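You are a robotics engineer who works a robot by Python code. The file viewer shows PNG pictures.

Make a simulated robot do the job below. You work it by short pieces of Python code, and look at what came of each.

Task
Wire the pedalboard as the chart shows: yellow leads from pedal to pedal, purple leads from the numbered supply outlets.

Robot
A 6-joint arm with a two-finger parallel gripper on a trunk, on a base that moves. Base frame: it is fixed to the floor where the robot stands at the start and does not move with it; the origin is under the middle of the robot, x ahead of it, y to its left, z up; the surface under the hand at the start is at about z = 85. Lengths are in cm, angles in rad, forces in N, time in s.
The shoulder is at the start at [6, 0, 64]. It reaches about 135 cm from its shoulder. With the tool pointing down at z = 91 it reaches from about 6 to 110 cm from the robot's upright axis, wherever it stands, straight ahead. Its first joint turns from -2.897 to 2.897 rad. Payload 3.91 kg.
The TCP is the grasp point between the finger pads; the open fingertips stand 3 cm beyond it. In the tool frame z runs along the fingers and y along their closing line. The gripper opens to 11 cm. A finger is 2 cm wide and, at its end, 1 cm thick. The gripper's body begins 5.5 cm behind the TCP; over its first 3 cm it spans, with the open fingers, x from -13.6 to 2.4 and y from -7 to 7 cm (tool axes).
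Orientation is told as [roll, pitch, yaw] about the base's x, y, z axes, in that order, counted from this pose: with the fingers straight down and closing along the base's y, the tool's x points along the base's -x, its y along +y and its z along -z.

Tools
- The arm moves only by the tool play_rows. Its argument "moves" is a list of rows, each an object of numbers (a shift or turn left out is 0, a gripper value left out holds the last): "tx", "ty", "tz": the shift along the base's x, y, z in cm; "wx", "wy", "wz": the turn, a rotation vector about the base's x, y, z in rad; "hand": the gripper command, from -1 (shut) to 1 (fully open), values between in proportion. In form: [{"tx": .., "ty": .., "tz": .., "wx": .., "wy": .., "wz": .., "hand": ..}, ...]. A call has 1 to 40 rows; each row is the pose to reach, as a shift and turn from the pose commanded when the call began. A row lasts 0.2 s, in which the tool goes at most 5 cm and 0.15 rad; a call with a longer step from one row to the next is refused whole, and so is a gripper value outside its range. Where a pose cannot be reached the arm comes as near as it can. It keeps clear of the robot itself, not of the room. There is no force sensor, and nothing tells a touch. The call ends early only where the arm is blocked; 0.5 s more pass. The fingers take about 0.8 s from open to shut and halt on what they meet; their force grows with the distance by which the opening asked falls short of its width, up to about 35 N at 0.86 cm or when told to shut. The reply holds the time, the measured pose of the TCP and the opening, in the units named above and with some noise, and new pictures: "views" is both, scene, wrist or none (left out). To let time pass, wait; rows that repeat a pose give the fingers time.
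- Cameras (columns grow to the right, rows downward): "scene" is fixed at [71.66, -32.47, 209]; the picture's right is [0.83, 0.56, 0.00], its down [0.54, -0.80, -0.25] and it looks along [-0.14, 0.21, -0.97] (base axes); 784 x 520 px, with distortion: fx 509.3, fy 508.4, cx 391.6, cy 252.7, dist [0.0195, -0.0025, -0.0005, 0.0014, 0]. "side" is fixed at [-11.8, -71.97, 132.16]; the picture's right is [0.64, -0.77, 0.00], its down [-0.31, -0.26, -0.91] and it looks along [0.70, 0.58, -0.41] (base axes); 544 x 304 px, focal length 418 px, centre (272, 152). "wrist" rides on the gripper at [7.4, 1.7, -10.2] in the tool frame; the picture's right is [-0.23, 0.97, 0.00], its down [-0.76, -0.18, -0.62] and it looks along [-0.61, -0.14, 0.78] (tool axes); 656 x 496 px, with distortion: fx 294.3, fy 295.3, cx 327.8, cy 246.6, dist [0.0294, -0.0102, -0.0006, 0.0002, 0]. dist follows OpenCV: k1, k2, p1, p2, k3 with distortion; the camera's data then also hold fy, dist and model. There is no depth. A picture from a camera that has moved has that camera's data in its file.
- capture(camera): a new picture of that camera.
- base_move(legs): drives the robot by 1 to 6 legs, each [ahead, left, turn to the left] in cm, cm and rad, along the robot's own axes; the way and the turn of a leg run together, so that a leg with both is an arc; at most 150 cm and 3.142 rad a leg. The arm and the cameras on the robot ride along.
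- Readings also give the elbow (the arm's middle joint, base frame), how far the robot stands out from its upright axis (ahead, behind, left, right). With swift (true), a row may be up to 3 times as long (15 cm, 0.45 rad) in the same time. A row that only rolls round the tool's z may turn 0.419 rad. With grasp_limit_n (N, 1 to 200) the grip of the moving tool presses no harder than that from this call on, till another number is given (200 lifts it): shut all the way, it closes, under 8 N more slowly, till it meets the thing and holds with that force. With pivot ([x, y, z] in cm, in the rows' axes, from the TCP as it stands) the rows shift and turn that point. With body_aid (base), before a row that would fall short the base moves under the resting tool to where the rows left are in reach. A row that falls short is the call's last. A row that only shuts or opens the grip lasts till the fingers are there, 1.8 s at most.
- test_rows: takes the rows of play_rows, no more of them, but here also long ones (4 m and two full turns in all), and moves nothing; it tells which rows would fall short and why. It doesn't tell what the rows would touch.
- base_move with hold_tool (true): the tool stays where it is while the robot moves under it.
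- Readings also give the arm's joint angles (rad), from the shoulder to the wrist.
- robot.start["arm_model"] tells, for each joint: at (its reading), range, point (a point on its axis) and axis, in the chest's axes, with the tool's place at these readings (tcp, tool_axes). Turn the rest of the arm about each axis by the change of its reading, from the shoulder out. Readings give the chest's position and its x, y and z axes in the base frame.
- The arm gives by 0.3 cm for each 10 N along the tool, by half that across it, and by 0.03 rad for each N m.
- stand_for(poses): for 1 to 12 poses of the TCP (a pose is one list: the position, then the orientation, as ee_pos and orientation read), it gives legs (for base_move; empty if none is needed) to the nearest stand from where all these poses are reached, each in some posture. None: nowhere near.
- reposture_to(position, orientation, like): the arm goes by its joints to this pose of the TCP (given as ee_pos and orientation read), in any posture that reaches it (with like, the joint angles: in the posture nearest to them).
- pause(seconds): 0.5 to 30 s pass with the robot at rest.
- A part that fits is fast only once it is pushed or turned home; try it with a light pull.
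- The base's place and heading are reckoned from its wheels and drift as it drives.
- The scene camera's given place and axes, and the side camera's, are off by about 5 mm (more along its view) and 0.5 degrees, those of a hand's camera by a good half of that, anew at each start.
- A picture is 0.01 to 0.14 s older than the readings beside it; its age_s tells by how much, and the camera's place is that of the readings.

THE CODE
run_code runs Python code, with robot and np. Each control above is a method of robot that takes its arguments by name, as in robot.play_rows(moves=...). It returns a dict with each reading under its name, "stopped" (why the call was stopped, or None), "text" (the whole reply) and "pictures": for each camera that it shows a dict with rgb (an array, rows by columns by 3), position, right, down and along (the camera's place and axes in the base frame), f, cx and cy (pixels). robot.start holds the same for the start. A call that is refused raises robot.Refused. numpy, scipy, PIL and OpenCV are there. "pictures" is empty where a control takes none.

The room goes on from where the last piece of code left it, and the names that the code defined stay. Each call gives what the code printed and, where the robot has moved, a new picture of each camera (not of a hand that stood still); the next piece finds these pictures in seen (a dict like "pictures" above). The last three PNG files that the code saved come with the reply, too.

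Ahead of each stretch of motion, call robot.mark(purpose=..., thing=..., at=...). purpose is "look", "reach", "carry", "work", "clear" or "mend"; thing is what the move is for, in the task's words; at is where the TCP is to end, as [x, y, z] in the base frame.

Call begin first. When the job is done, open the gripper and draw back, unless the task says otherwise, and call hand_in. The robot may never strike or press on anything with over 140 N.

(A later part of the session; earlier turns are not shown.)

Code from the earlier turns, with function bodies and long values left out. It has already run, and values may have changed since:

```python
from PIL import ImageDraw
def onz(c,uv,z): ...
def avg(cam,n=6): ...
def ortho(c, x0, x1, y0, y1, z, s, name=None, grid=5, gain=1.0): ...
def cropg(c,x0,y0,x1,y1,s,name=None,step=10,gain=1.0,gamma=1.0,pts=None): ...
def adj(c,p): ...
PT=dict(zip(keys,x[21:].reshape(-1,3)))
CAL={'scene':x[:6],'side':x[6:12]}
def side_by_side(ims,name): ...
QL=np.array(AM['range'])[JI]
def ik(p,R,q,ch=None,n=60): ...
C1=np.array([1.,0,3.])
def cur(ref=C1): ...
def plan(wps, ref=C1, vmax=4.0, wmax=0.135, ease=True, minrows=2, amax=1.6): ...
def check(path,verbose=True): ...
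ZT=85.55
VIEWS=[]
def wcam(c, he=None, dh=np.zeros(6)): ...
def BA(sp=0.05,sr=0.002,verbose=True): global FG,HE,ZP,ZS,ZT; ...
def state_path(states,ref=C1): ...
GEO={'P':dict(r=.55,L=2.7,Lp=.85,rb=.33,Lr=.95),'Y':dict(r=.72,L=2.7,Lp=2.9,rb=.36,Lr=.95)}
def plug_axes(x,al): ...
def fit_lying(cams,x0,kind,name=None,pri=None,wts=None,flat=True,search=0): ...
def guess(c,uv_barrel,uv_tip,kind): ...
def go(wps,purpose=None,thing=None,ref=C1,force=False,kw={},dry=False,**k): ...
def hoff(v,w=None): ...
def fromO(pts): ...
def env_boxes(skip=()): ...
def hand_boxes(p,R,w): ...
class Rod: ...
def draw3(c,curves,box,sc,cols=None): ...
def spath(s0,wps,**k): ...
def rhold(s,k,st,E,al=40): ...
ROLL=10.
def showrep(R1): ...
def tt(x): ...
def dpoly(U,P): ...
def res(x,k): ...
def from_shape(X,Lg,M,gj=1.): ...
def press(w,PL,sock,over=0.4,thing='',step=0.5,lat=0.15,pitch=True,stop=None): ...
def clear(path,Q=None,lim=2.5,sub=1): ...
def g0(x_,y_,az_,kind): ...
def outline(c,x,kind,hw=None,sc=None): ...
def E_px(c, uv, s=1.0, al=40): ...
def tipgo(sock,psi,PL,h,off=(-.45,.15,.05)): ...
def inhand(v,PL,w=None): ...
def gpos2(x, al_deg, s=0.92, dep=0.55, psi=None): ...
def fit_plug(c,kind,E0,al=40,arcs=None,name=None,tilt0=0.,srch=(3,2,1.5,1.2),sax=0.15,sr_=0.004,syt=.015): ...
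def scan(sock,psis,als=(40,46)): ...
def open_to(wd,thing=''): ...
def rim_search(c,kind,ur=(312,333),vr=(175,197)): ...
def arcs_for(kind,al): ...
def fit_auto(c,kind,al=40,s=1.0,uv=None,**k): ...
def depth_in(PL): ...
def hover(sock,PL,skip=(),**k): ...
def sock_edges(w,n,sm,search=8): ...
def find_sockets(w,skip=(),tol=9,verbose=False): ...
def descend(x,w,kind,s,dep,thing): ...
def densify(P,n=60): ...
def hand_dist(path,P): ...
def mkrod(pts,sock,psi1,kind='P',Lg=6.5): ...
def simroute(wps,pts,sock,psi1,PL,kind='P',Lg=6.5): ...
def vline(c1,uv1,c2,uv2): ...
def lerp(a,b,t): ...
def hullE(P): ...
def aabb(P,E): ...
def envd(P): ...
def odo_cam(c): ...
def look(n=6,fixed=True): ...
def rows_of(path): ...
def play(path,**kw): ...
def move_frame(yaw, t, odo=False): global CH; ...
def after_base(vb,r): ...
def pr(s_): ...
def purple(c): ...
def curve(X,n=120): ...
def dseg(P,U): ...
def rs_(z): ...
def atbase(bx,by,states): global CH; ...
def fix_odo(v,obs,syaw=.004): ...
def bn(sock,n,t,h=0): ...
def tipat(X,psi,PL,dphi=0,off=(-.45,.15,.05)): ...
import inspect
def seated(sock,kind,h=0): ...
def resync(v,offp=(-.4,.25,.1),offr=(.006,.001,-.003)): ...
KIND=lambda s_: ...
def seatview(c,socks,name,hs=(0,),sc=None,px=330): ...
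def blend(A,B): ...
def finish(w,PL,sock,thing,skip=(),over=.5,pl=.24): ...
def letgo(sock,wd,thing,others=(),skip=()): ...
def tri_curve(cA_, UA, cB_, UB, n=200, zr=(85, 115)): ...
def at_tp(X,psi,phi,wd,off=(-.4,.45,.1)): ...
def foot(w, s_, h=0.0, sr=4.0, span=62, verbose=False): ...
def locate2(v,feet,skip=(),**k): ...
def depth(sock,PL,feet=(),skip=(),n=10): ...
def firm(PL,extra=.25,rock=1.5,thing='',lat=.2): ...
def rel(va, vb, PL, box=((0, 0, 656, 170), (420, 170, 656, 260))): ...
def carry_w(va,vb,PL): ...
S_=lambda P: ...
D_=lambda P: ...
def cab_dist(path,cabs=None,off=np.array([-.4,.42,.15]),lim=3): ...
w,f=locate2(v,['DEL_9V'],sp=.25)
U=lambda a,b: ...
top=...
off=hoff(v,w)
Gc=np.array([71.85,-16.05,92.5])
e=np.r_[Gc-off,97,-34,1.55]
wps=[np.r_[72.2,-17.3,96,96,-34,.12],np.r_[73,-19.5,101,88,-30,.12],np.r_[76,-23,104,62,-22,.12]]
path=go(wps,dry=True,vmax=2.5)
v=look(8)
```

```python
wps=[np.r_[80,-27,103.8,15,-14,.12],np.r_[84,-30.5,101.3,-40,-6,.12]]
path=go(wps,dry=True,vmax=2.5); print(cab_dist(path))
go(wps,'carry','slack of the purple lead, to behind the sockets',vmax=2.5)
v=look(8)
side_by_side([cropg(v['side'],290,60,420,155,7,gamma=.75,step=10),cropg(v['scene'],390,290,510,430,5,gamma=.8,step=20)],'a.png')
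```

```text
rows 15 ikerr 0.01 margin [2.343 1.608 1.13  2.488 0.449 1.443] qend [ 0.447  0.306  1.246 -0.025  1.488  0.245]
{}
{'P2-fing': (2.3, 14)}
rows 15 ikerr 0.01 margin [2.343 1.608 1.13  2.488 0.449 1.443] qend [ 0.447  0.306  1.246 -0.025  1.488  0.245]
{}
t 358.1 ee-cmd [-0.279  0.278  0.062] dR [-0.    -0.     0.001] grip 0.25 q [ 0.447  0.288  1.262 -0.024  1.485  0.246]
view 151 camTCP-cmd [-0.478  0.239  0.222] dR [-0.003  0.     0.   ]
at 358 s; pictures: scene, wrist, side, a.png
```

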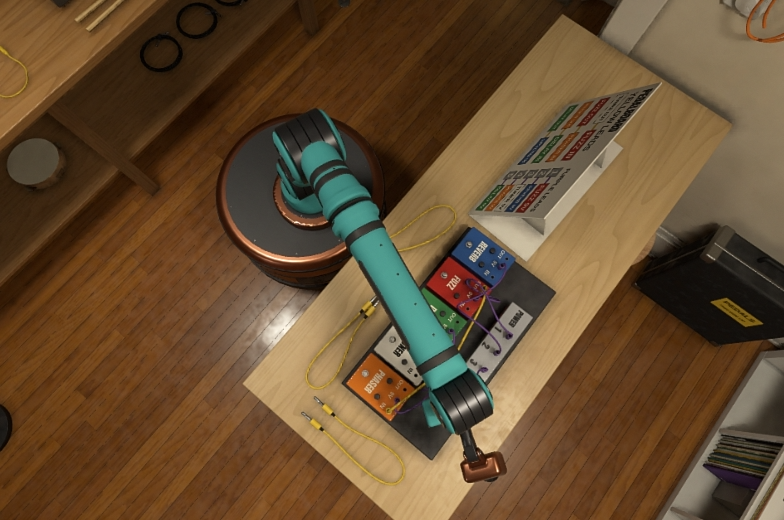

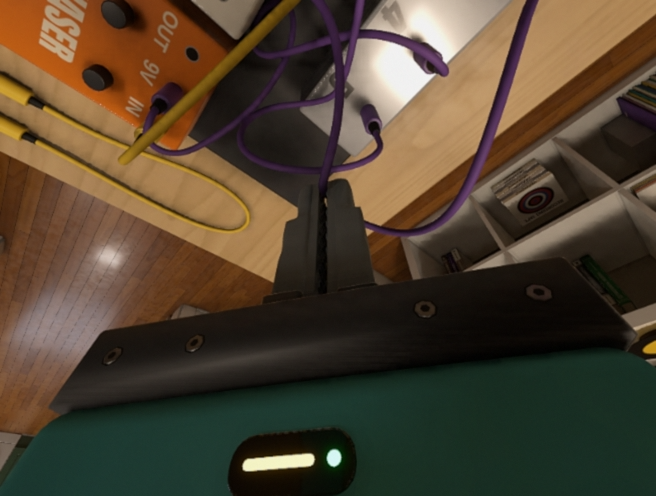

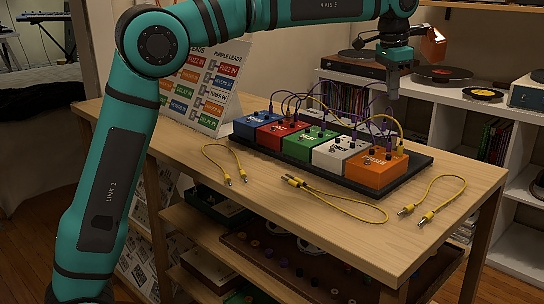

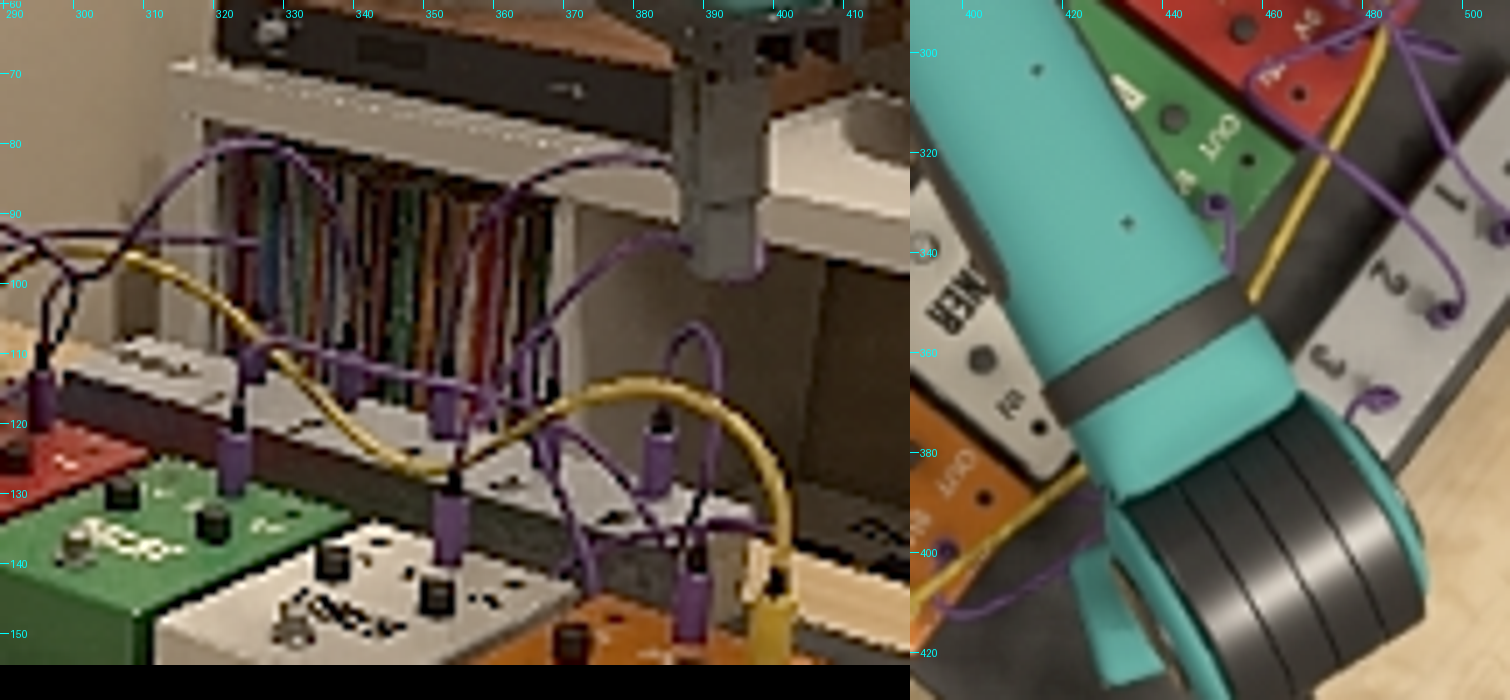

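```python
c=cur(); c[5]=2.4; path=state_path([c]); robot.mark(purpose='clear',thing='slack of the purple lead',at=[float(t) for t in path[-1][0]]); play(path)
v=look(8)
cropg(v['side'],290,60,420,155,8,'a.png',gamma=.75,step=10)
```

```text
t 358.8 ee-cmd [-0.329  0.278  0.052] dR [0.001 0.001 0.001] grip 2.42 q [ 0.447  0.286  1.264 -0.024  1.485  0.246]
view 152 camTCP-cmd [-0.534  0.246  0.214] dR [-0.002  0.    -0.   ]
at 359 s; pictures: scene, wrist, side, a.png
```

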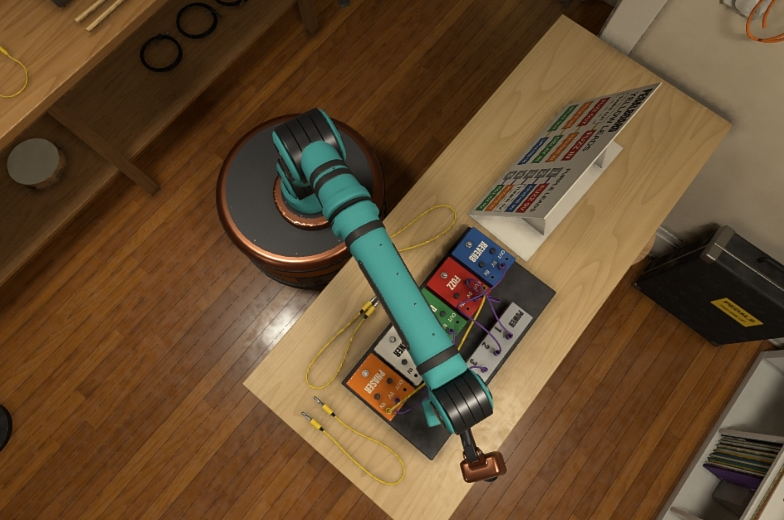

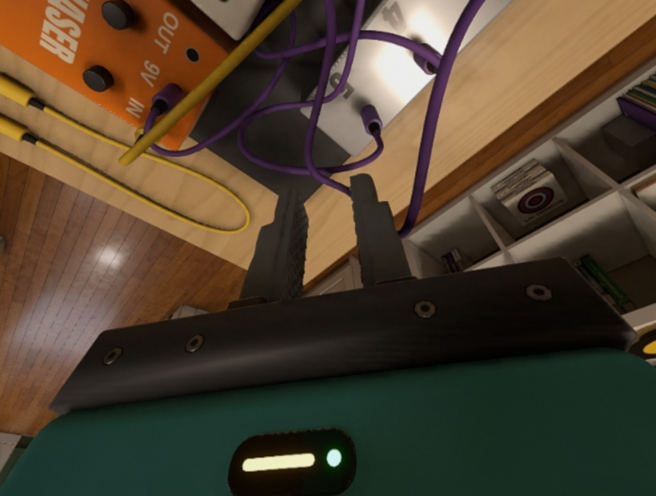

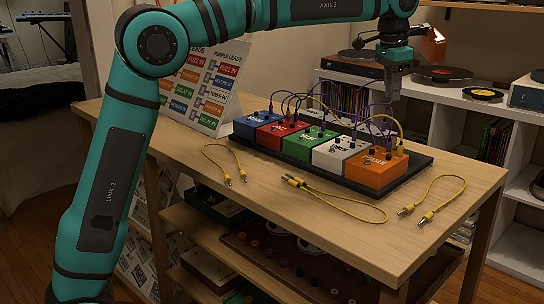

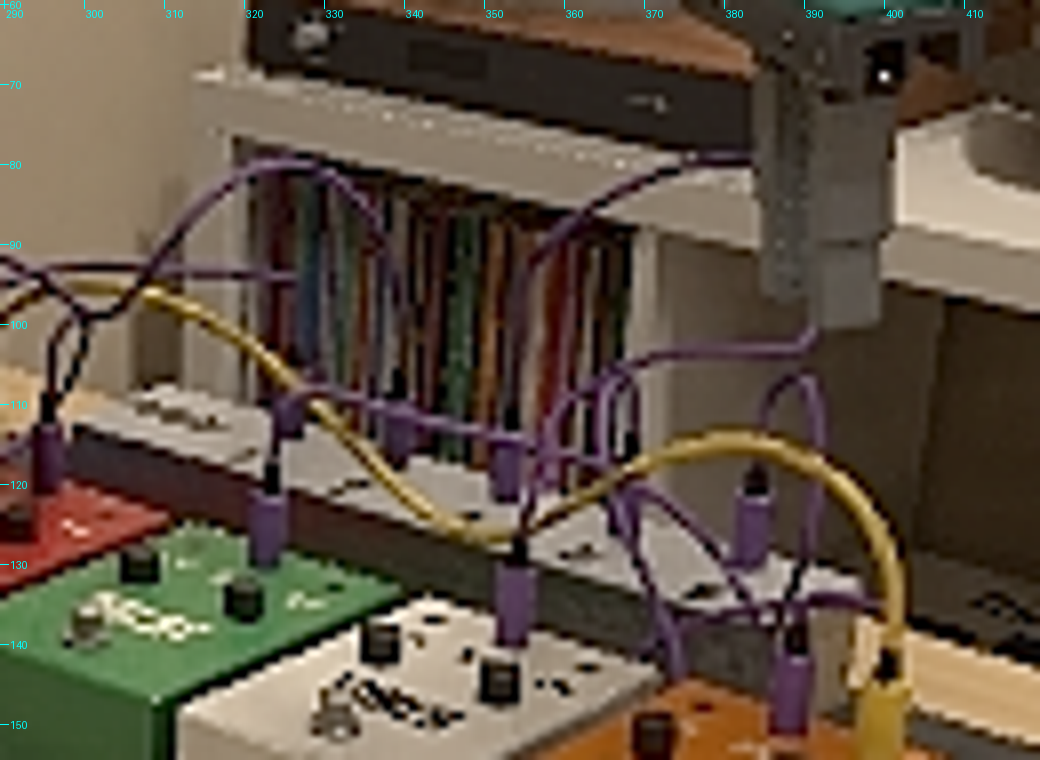

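```python
I=ortho(VIEWS[135]['scene'],44,92,-58,20,ZT+.35,19,'a.png')
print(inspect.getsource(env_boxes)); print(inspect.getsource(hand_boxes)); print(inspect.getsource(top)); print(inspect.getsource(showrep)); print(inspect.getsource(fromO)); print(ROLL)
```

```text
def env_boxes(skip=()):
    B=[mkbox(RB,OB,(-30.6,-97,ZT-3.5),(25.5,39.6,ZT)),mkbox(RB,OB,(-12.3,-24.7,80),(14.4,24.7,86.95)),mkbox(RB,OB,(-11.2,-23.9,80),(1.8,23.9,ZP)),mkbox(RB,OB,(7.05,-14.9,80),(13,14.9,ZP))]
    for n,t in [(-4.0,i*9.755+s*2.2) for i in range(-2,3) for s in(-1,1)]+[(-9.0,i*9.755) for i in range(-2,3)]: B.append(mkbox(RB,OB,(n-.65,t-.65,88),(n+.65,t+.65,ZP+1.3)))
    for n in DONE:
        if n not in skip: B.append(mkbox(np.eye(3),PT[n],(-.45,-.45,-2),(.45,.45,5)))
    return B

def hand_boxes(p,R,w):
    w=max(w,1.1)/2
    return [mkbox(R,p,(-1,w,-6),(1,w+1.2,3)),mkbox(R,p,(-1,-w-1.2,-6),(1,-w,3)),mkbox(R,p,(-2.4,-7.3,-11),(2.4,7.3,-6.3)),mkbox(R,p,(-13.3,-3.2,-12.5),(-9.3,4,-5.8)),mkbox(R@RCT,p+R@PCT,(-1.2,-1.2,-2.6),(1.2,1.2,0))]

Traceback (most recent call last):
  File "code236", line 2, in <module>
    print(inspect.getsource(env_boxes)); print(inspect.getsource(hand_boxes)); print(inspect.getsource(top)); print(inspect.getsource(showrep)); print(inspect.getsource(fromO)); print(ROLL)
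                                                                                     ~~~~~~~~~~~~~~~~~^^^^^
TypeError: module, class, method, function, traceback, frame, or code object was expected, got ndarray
at 359 s; pictures: a.png
```

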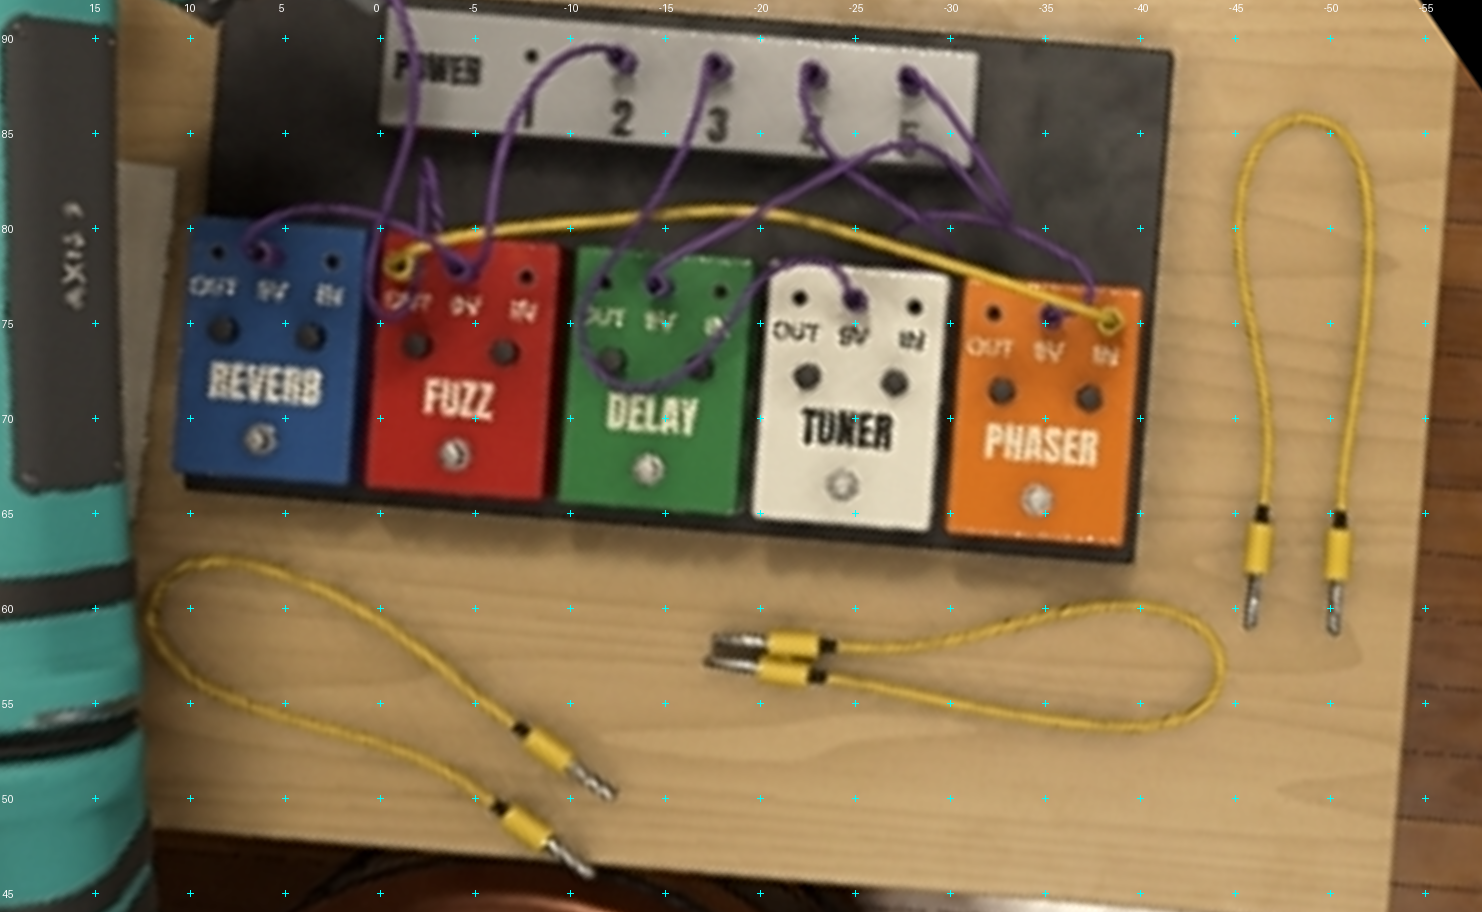

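```python
import time
O_=lambda P:np.array([[92-b/19,20-a/19,ZT+.3] for a,b in P])
Y2=O_([(493,803),(450,775),(380,748),(300,722),(220,692),(170,660),(152,620),(175,578),(230,562),(300,580),(370,612),(440,668),(513,724)])
Y1=O_([(829,677),(900,690),(1000,708),(1080,724),(1150,728),(1205,705),(1222,665),(1195,622),(1140,605),(1070,612),(990,632),(910,648),(838,647)])
Y3=O_([(1340,510),(1350,420),(1366,300),(1370,220),(1350,145),(1305,118),(1260,145),(1240,215),(1246,310),(1266,410),(1264,503)])
for Y in (Y1,Y2,Y3): print(np.linalg.norm(np.diff(densify(Y,200),axis=0),axis=1).sum())
EY=np.array([1.33,0,1.9]); 
def PLn(al,kind='Y',s=.95,dep=.58):
    a,e1,e2=plug_axes(np.zeros(5),al); E=C1-a*s-e1*dep
    return dict(E=E,a=a,tip=E+a*(2.7+GEO[kind]['Lp']),tilt=0.,kind=kind,al=al)
print(PLn(42))
def sim_first(pts,k,wfun,sock,psi1,al=42,Lg=7.5,psi0=None):
    rod=Rod('Y',pts,Lg=Lg); rod.rest(30); x=rod.endpose(k); P=PLn(al)
    az=x[3] if psi0 is None else x[3]+360*np.round((psi0-x[3])/360)
    s0=np.r_[gpos2(x,al,s=.95,dep=.58),az,al-90,0]; e=tipgo(sock,psi1,P,.6,off=(0,0,0)); e2=e.copy(); e2[2]-=3.55
    rod.follow([s0,s0],k,E=P['E'],al=al); rec=[]
    rod.follow(spath(s0,wfun(s0,e))+[e2],k,E=P['E'],al=al,rec=rec); rod.socks=[sock]; rod.rest(40)
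    return rod,rec
def showsim(curves,name,base=None,box=(44,100,-58,20),s=12):
    I=ortho(base or VIEWS[135]['scene'],*box,ZT+5,s); dr=ImageDraw.Draw(I); cols=[(0,255,0),(0,255,255),(255,0,0),(255,255,255),(255,0,255),(0,0,255),(0,0,0),(255,128,0)]
    for i,X in enumerate(curves):
        Q=np.c_[(box[3]-X[:,1])*s,(box[1]-X[:,0])*s]; dr.line([tuple(q) for q in Q],fill=cols[i%8],width=2)
        for q,z in zip(Q[::5],X[::5,2]): dr.text(tuple(q),'%.0f'%(z-ZP),fill=cols[i%8])
    I.save(name)
def wf(s0,e): 
    return [np.r_[s0[:2]+(e[:2]-s0[:2])*.08,s0[2]+6,s0[3]+(e[3]-s0[3])*.1,s0[4]+12,0],np.r_[s0[:2]+(e[:2]-s0[:2])*.5,e[2]+3,s0[3]+(e[3]-s0[3])*.65,5,0],np.r_[e[:3]+[-4,0,1.3],e[3],e[4]-6,0],e]
t0=time.time(); res_=[]
for k,sock in ((0,'REV_IN'),(1,'REV_IN'),(0,'DEL_OUT'),(1,'DEL_OUT')):
    rod,rec=sim_first(Y2,k,wf,sock,-178,psi0=-135); res_.append(rod.x); print(k,sock,rod.endpose(1-k).round(1),time.time()-t0)
showsim(res_,'a.png')
```

```text
44.62474789893889
44.16212258334508
44.32866304418806
{'E': array([1.205, 0.   , 1.906]), 'a': array([-0.669,  0.   ,  0.743]), 'tip': array([-2.576,  0.   ,  6.105]), 'tilt': 0.0, 'kind': 'Y', 'al': 42}
0 REV_IN [  52.7   -8.9   85.9 -133.1    0.8] 2.854234457015991
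1 REV_IN [  48.4   -7.8   85.9 -107.4    0.9] 6.392749071121216
0 DEL_OUT [  52.7   -9.    85.9 -136.5    1. ] 9.21497130393982
1 DEL_OUT [  48.2   -7.8   85.9 -107.1    1. ] 11.973011255264282
at 359 s; pictures: a.png
```

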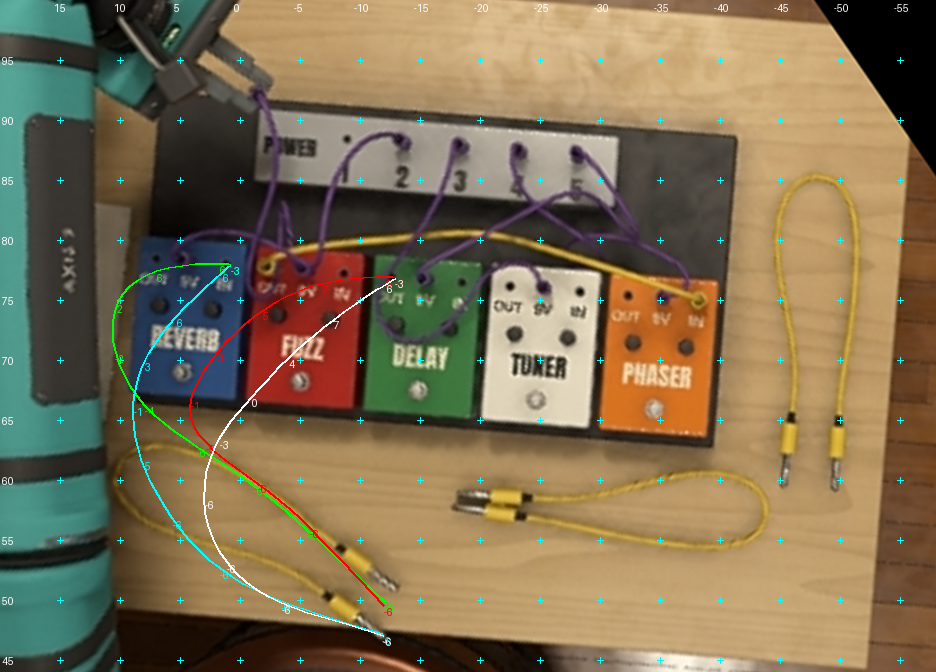

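```python
def prq(s_,q0):
    path=state_path([np.array(s_,float)]); q,e=ik(path[0][0],path[0][1],q0,n=300)
    print(np.round(s_,1),'q',q.round(2),'marg %.2f'%np.minimum(q-QL[:,0],QL[:,1]-q).min(),'err %.1f'%e,{k_:v_[0] for k_,v_ in clear(path,[q],lim=2.).items()},cab_dist(path,off=0,lim=2))
P42=PLn(43)
for sock,psis in (('TUN_OUT',(140,146,152,156)),('FUZ_IN',(150,158,164,168))):
    for psi in psis:
        prq(tipgo(sock,psi,P42,-2.95,off=(0,0,0)),[.3,-.05,1.9,-.3,.7,-2.7])
for xx,psis in (((54.3,-21.3,85.88,88,0),(80,88)),((58.1,-21.7,85.88,88,0),(62,68,75))):
    for psi in psis: prq(np.r_[gpos2(np.array(xx),43,s=.95,dep=.58),psi,-47,3],[.7,0,2,.5,1.7,-2.2])
```

```text
[ 76.5 -23.   93.4 140.   43.    0. ] q [ 0.31 -0.09  1.99 -0.48  0.58 -2.44] marg 0.56 err 0.0 {'copper-pedals': -0.9, 'copper-knobs': 0.7, 'finger-pedals': 0.4, 'finger-knobs': 0.6, 'finger-plugs': 0.7} {'P3-body': (-0.1, 0)}
[ 76.6 -23.   93.4 146.   43.    0. ] q [ 0.34 -0.1   2.   -0.34  0.53 -2.67] marg 0.33 err 0.0 {'copper-pedals': -0.3, 'copper-knobs': 0.8, 'finger-pedals': 0.4, 'finger-knobs': 0.6, 'finger-plugs': 0.6} {'P3-body': (0.6, 0)}
[ 76.6 -22.9  93.4 152.   43.    0. ] q [ 0.37 -0.1   2.01 -0.16  0.5  -2.92] marg 0.08 err 0.0 {'copper-pedals': 0.2, 'copper-knobs': 1.1, 'finger-pedals': 0.4, 'finger-knobs': 0.6, 'finger-plugs': 0.5} {'P3-body': (1.3, 0)}
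[ 76.6 -22.9  93.4 156.   43.    0. ] q [ 0.4  -0.1   2.01 -0.02  0.49 -3.11] marg -0.11 err 0.0 {'copper-pedals': 0.4, 'copper-knobs': 1.3, 'finger-pedals': 0.4, 'finger-knobs': 0.6, 'finger-plugs': 0.5} {'P3-body': (1.7, 0)}
[ 77.6  -9.3  93.4 150.   43.    0. ] q [ 0.09 -0.14  2.04 -0.52  0.6  -2.38] marg 0.52 err 0.0 {'copper-pedals': 0.0, 'finger-pedals': 0.4, 'finger-knobs': 0.8, 'finger-plugs': -0.3} {'P4-body': (1.2, 0), 'P4-fing': (0.2, 0)}
[ 77.7  -9.2  93.4 158.   43.    0. ] q [ 0.14 -0.15  2.05 -0.33  0.53 -2.68] marg 0.32 err 0.0 {'copper-pedals': 0.7, 'finger-pedals': 0.4, 'finger-knobs': 0.9, 'finger-plugs': -0.1} {'P4-body': (1.4, 0), 'P4-fing': (0.6, 0)}
[ 77.7  -9.1  93.4 164.   43.    0. ] q [ 0.17 -0.16  2.06 -0.14  0.5  -2.94] marg 0.06 err 0.0 {'copper-pedals': 1.1, 'finger-pedals': 0.4, 'finger-knobs': 1.0, 'finger-plugs': 0.1} {'P4-body': (1.7, 0), 'P4-fing': (0.8, 0)}
[ 77.7  -9.1  93.4 168.   43.    0. ] q [ 0.2  -0.16  2.06 -0.01  0.49 -3.13] marg -0.12 err 0.0 {'copper-pedals': 1.4, 'finger-pedals': 0.4, 'finger-knobs': 1.0, 'finger-plugs': 0.3} {'P4-body': (1.9, 0), 'P4-fing': (1.0, 0)}
[ 54.3 -21.7  85.3  80.  -47.    3. ] q [ 0.83  0.02  2.03  0.62  1.66 -2.37] marg 0.35 err 0.0 {'finger-table': 0.1} {}
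[ 54.3 -21.7  85.3  88.  -47.    3. ] q [ 0.81  0.05  2.    0.55  1.72 -2.45] marg 0.29 err 0.0 {'finger-table': 0.1} {}
[ 58.1 -22.1  85.3  62.  -47.    3. ] q [ 0.83 -0.01  2.06  0.76  1.48 -2.15] marg 0.51 err 0.0 {'finger-table': 0.1} {}
[ 58.1 -22.1  85.3  68.  -47.    3. ] q [ 0.82  0.02  2.03  0.72  1.54 -2.21] marg 0.47 err 0.0 {'body-pedals': 1.9, 'finger-table': 0.1} {}
[ 58.1 -22.1  85.3  75.  -47.    3. ] q [ 0.8   0.05  2.    0.67  1.6  -2.28] marg 0.41 err 0.0 {'body-pedals': 0.9, 'finger-table': 0.1} {}
at 359 s; pictures: none, as the robot has not moved
```

```python
P40=PLn(39.5)
for sock,psis in (('TUN_OUT',(148,151)),('FUZ_IN',(160,163))):
    for psi in psis:
        prq(tipgo(sock,psi,P40,-3.1,off=(0,0,0)),[.3,-.05,1.9,-.3,.7,-2.7]); prq(tipgo(sock,psi,P40,2,off=(0,0,0)),[.3,-.05,1.9,-.3,.7,-2.7])
Y1b=Y1.copy(); Y1b[:4,0]-=np.array([2.4,1.9,1.1,.4])
def wfA(s0,e,side=0,hi=3):
    return [np.r_[s0[:2]+[.5,-.3],s0[2]+6,s0[3]+3,s0[4]+12,0],np.r_[s0[:2]+(e[:2]-s0[:2])*.45+[0,side],e[2]+hi,s0[3]+(e[3]-s0[3])*.6,0,0],np.r_[e[:3]+[-3.5,1,1.5],e[3]-3,e[4]-7,0],e]
res_=[]
for k,sock,psi,side,Lg in ((0,'TUN_OUT',150,0,7.5),(0,'TUN_OUT',150,6,7.5),(0,'TUN_OUT',150,0,6),(0,'FUZ_IN',162,0,7.5),(1,'TUN_OUT',150,0,7.5)):
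    rod,rec=sim_first(Y1b,k,lambda a,b:wfA(a,b,side),sock,psi,al=40,psi0=88,Lg=Lg); res_.append(rod.x); print(k,sock,rod.endpose(1-k).round(1))
showsim(res_,'a.png')
```

```text
[ 76.6 -23.   93.2 148.   39.5   0. ] q [ 0.36 -0.09  1.97 -0.23  0.58 -2.8 ] marg 0.20 err 0.0 {'copper-pedals': 0.3, 'copper-knobs': 1.0, 'finger-pedals': 0.3, 'finger-knobs': 0.6, 'finger-plugs': 0.6} {'P3-body': (0.8, 0)}
[ 76.6 -23.   98.3 148.   39.5   0. ] q [ 0.36 -0.1   1.9  -0.2   0.68 -2.83] marg 0.17 err 0.0 {} {'P3-body': (1.3, 0)}
[ 76.6 -22.9  93.2 151.   39.5   0. ] q [ 0.37 -0.09  1.98 -0.15  0.57 -2.91] marg 0.09 err 0.0 {'copper-pedals': 0.5, 'copper-knobs': 1.0, 'finger-pedals': 0.3, 'finger-knobs': 0.6, 'finger-plugs': 0.5} {'P3-body': (1.1, 0)}
[ 76.6 -22.9  98.3 151.   39.5   0. ] q [ 0.37 -0.1   1.9  -0.13  0.67 -2.94] marg 0.06 err 0.0 {} {'P3-body': (1.7, 0)}
[ 77.7  -9.2  93.2 160.   39.5   0. ] q [ 0.15 -0.14  2.03 -0.22  0.59 -2.81] marg 0.19 err 0.0 {'copper-pedals': 1.3, 'finger-pedals': 0.3, 'finger-knobs': 1.0, 'finger-plugs': -0.1} {'P4-body': (1.5, 0), 'P4-fing': (0.7, 0)}
[ 77.7  -9.2  98.3 160.   39.5   0. ] q [ 0.15 -0.16  1.95 -0.19  0.68 -2.85] marg 0.16 err 0.0 {'finger-plugs': 1.8} {'P3-fing': (-1.0, 0), 'P4-fing': (0.4, 0), 'B-fing': (0.6, 0)}
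[ 77.7  -9.1  93.2 163.   39.5   0. ] q [ 0.17 -0.14  2.03 -0.14  0.57 -2.93] marg 0.07 err 0.0 {'copper-pedals': 1.6, 'finger-pedals': 0.3, 'finger-knobs': 1.0, 'finger-plugs': -0.0} {'P4-body': (1.6, 0), 'P4-fing': (0.8, 0)}
[ 77.7  -9.1  98.3 163.   39.5   0. ] q [ 0.17 -0.16  1.95 -0.12  0.67 -2.95] marg 0.05 err 0.0 {'finger-plugs': 1.8} {'P3-fing': (-1.0, 0), 'P4-fing': (0.5, 0), 'B-fing': (0.7, 0)}
0 TUN_OUT [ 58.  -21.8  85.9 112.9   0.9]
0 TUN_OUT [ 58.  -21.7  85.9 120.    0.8]
0 TUN_OUT [ 58.2 -21.8  85.9 114.8   0.5]
0 FUZ_IN [ 58.3 -21.6  85.9  99.3   2.8]
1 TUN_OUT [ 53.9 -21.3  85.9  66.1   1. ]
at 359 s; pictures: a.png
```

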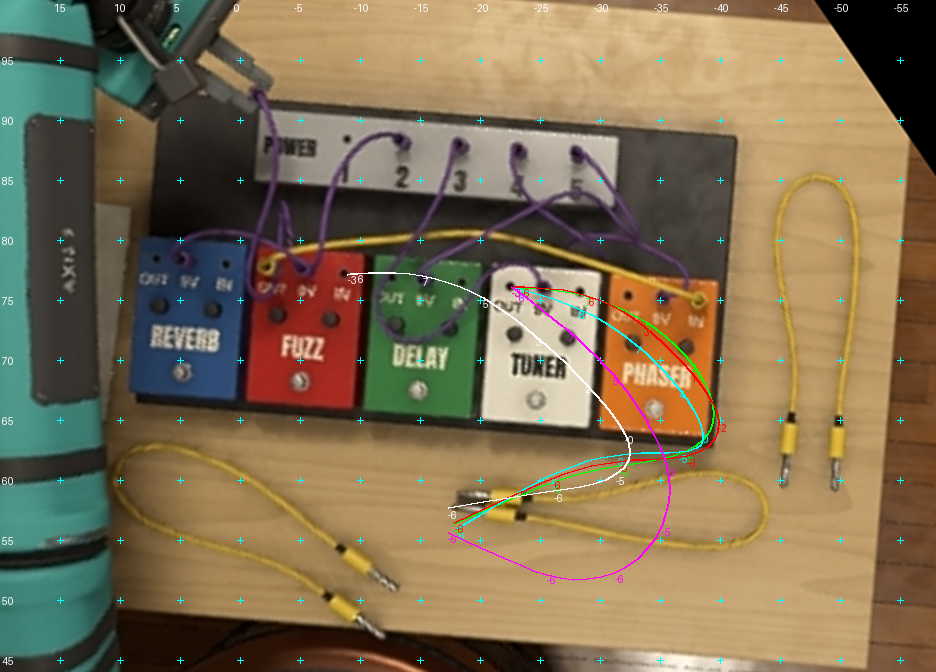

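```python
offs=np.array([-.42,.3,.22]); c=cur()
wps=[np.r_[c[:3]+[-.6,.5,4],c[3],c[4],2.4],np.r_[c[:3]+[-4,1,8],-30,-8,2.4],np.r_[67,-28,105,15,-22,2],np.r_[58.8,-29.2,95,58,-43,1.7],np.r_[np.array([58.1,-29.5,88.3])-offs,70,-50.5,1.7]]
path=go(wps,dry=True); print(cab_dist(path))
go(wps,'reach','yellow lead for TUNER OUT to FUZZ IN')
v=look(10); w=wcam(v['wrist']); print('off',hoff(v,w))
cs=avg('side',10); cs.pop('all'); cs=adj(cs,CAL['side'])
side_by_side([cropg(cs,290,60,420,155,6,gamma=.75,step=10),cropg(v['scene'],390,290,510,430,5,gamma=.8,step=20)],'a.png')
draw3(w,[densify(Y1)],(130,0,530,260),3).save('b.png')
```

```text
rows 19 ikerr 0.00 margin [1.954 1.396 0.691 2.146 0.323 0.745] qend [ 0.908  0.123  1.874  0.715  1.684 -2.257]
{'body-pedals': (2.1, 18)}
{}
rows 19 ikerr 0.00 margin [1.954 1.396 0.691 2.146 0.323 0.745] qend [ 0.908  0.123  1.874  0.715  1.684 -2.257]
{'body-pedals': (2.1, 18)}
t 363.2 ee-cmd [-0.444  0.219  0.24 ] dR [-0.     0.003 -0.003] grip 1.78 q [ 0.911  0.106  1.887  0.714  1.686 -2.257]
view 153 camTCP-cmd [-0.401  0.32   0.364] dR [-0.    -0.    -0.004]
off [-0.394  0.317  0.364]
at 363 s; pictures: scene, wrist, side, a.png, b.png
```

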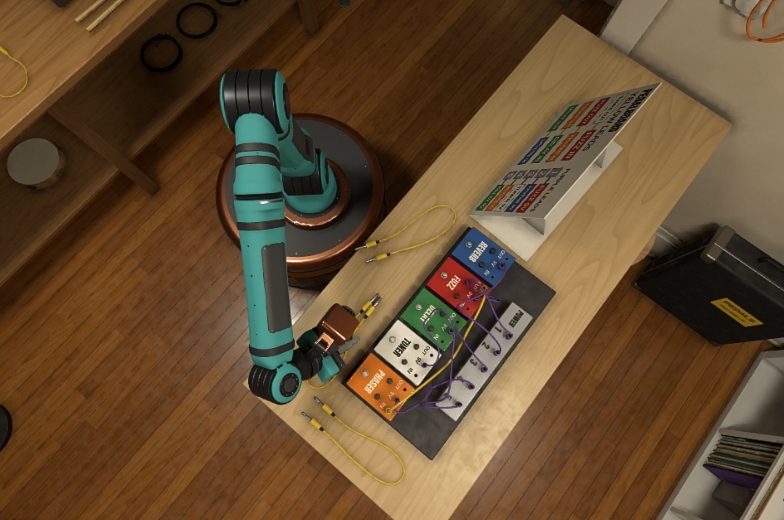

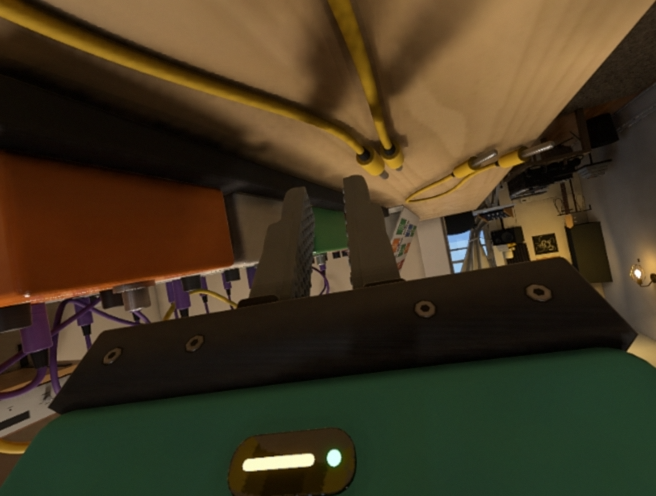

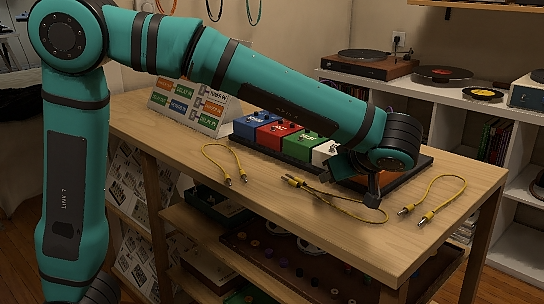

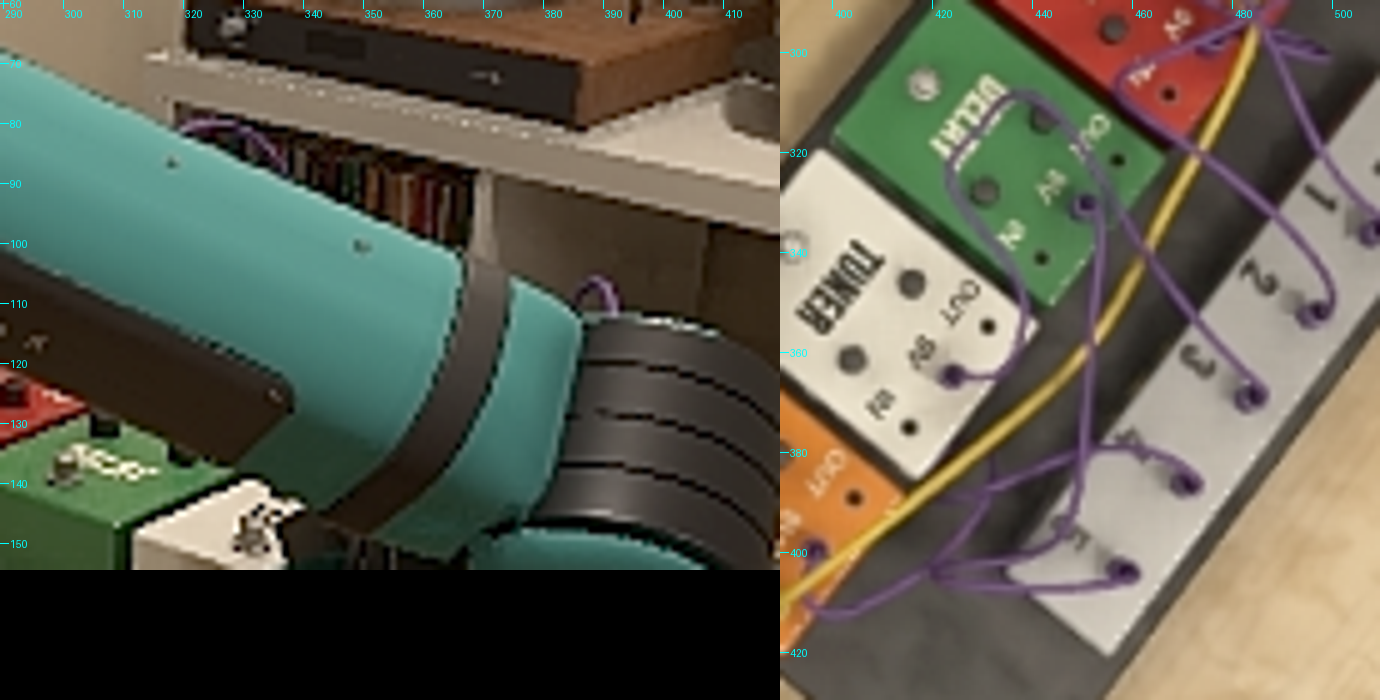

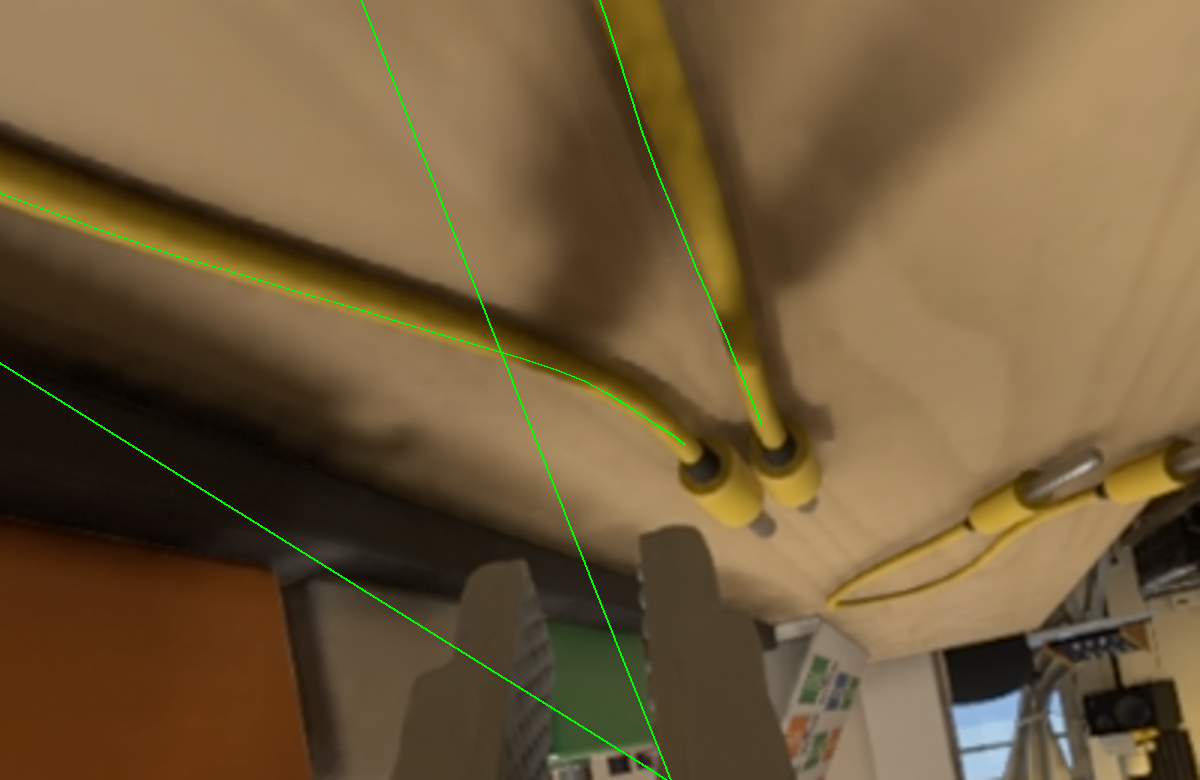

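```python
U=lambda P: np.array(P,float)/3-.5+[130,0]
Ain=U([(0,170),(200,243),(400,305),(520,348),(600,383),(660,425),(692,457)]); Aout=U([(632,0),(662,100),(700,210),(728,290),(745,360),(762,410),(773,440)])
for nm,A in (('in',Ain),('out',Aout)):
    for z_ in (.28,.5): print(nm,z_,onz(w,A,ZT+z_)[:,:2].round(2).tolist())
xi=fit_lying([w,v['side']],g0(58.0,-21.7,88,'Y'),'Y','a.png')
xo=fit_lying([w,v['side']],g0(56.6,-21.2,82,'Y'),'Y','b.png')
print(w['hand'][0]+w['hand'][1]@C1)
```

```text
in 0.28 [[59.6, -37.04], [59.24, -35.15], [58.55, -32.61], [58.08, -30.38], [57.81, -28.27], [57.89, -25.55], [58.18, -23.12]]
in 0.5 [[59.33, -37.21], [58.99, -35.39], [58.31, -32.93], [57.87, -30.78], [57.6, -28.73], [57.68, -26.11], [57.96, -23.76]]
out 0.28 [[54.0, -34.74], [54.27, -33.49], [54.65, -31.5], [55.04, -29.41], [55.62, -26.92], [56.13, -24.36], [56.51, -22.37]]
out 0.5 [[53.92, -34.99], [54.19, -33.78], [54.55, -31.86], [54.92, -29.84], [55.49, -27.43], [55.98, -24.97], [56.34, -23.04]]
plug [ 57.935 -21.891  85.937  85.516   4.29 ]
plug [ 56.545 -21.439  85.863  80.416   0.003]
[ 58.126 -29.483  88.444]
at 363 s; pictures: a.png, b.png
```

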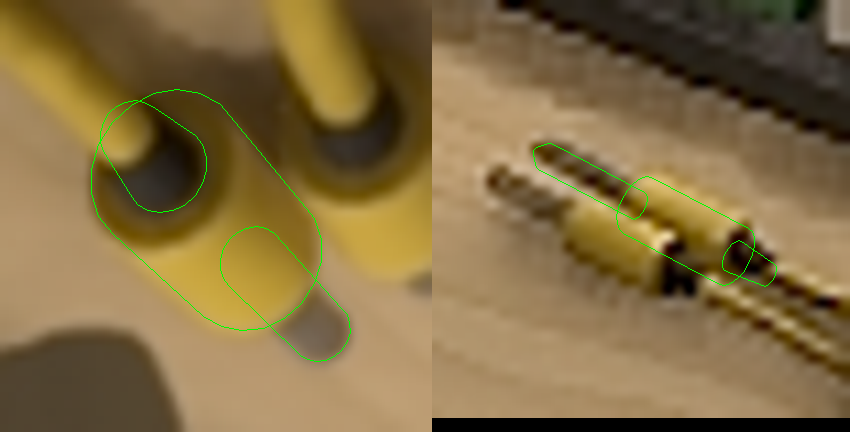

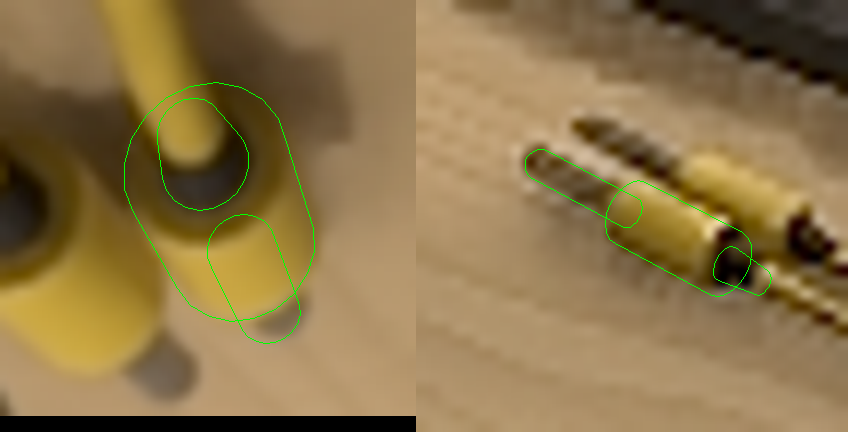

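```python
off=hoff(v,w)*[1,1,0]+[0,0,.3]
def st(x_,y_,z_,wd,psi=70,phi=-50.5): return np.r_[np.array([x_,y_,z_])-off,psi,phi,wd]
S=[st(57.9,-29.4,87.2,1.7),st(57.8,-29.3,85.9,1.7),st(57.8,-29.0,85.33,1.7),st(57.78,-27.6,85.33,2.0),st(57.6,-26.5,85.33,2.8),st(57.3,-25.8,85.33,3.7),st(57.05,-25.5,85.33,4.5),st(56.9,-25.4,85.33,5.2)]
path=state_path(S); Q,m,bad=check(path); print(clear([(p+off,R,s_) for p,R,s_ in path],Q))
robot.mark(purpose='reach',thing='yellow lead for TUNER OUT to FUZZ IN, parting its two plugs',at=[float(a) for a in path[-1][0]]); play(path)
v=look(10); w=wcam(v['wrist']); print('off',hoff(v,w),w['hand'][0]+w['hand'][1]@C1)
cropg(v['wrist'],200,90,480,280,4,'a.png',gamma=.55,step=20)
cropg(v['side'],265,160,345,210,12,'b.png',gamma=.7,step=10)
```

```text
rows 8 ikerr 0.00 margin [1.952 1.545 0.578 2.138 0.338 0.707] qend [ 0.883  0.079  1.987  0.724  1.618 -2.286]
{'body-pedals': (1.4, 2), 'finger-table': (0.1, 2), 'cam-table': (2.2, 2)}
t 365.1 ee-cmd [-0.413  0.258  0.04 ] dR [0.005 0.004 0.   ] grip 5.21 q [ 0.887  0.066  1.998  0.723  1.623 -2.285]
view 154 camTCP-cmd [-0.33   0.182  0.134] dR [ 0.006  0.002 -0.003]
off [-0.331  0.195  0.142] [ 56.963 -25.522  85.172]
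at 365 s; pictures: scene, wrist, side, a.png, b.png
```

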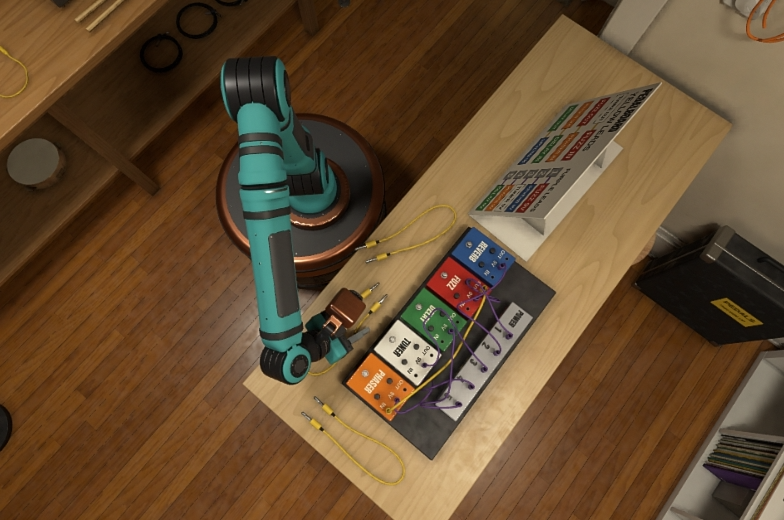

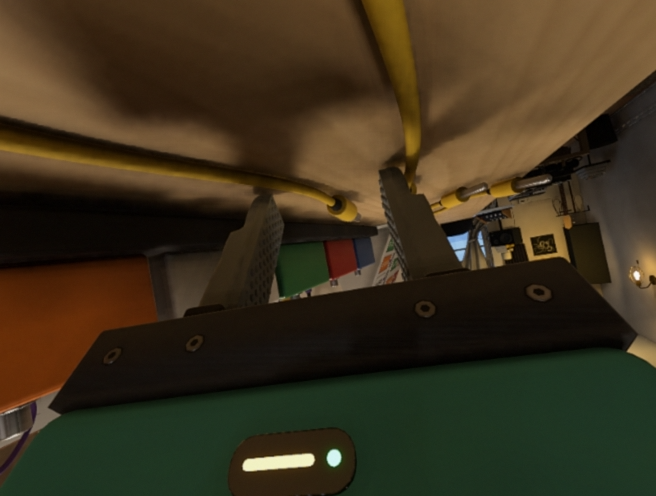

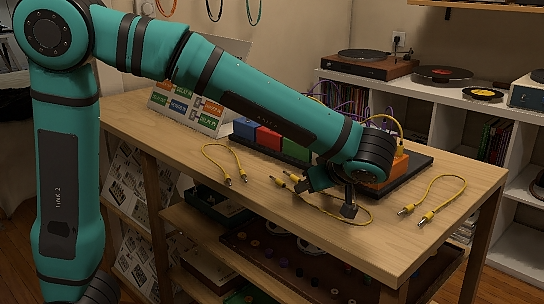

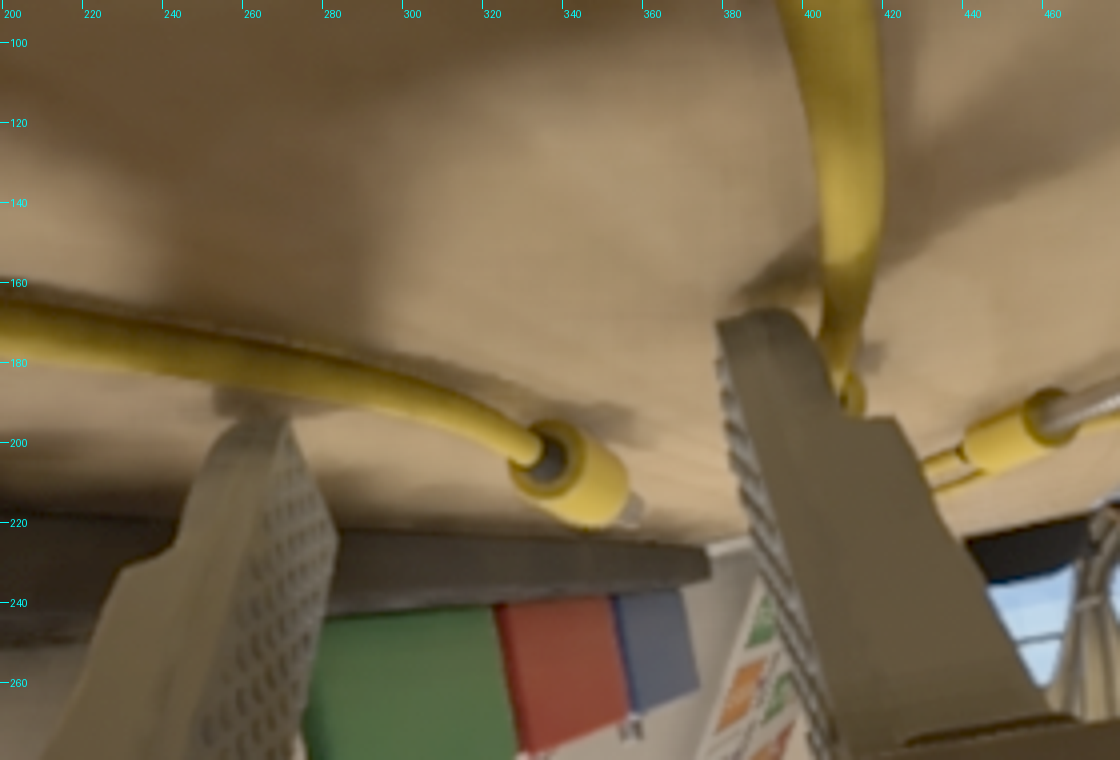

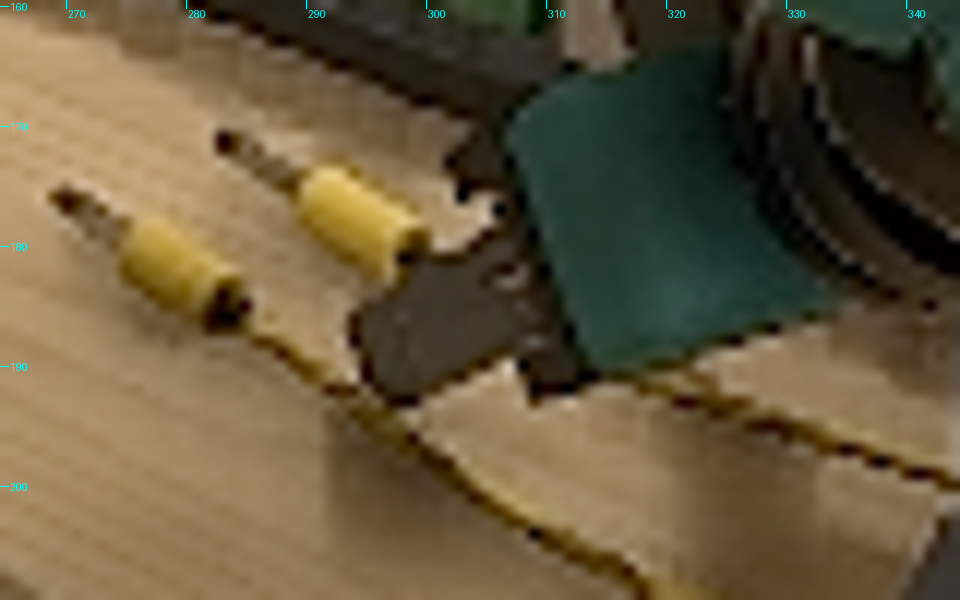

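```python
xi=fit_lying([w,v['side'],v['scene']],guess(v['side'],(294.5,177.5),(283,171),'Y'),'Y','a.png')
xo=fit_lying([v['side'],v['scene']],guess(v['side'],(279,181.5),(269.5,176),'Y'),'Y','b.png')
```

```text
plug [ 58.592 -20.195  85.834  80.209   5.725]
plug [ 54.69  -18.847  85.847  73.189  -0.281]
at 365 s; pictures: a.png, b.png
```

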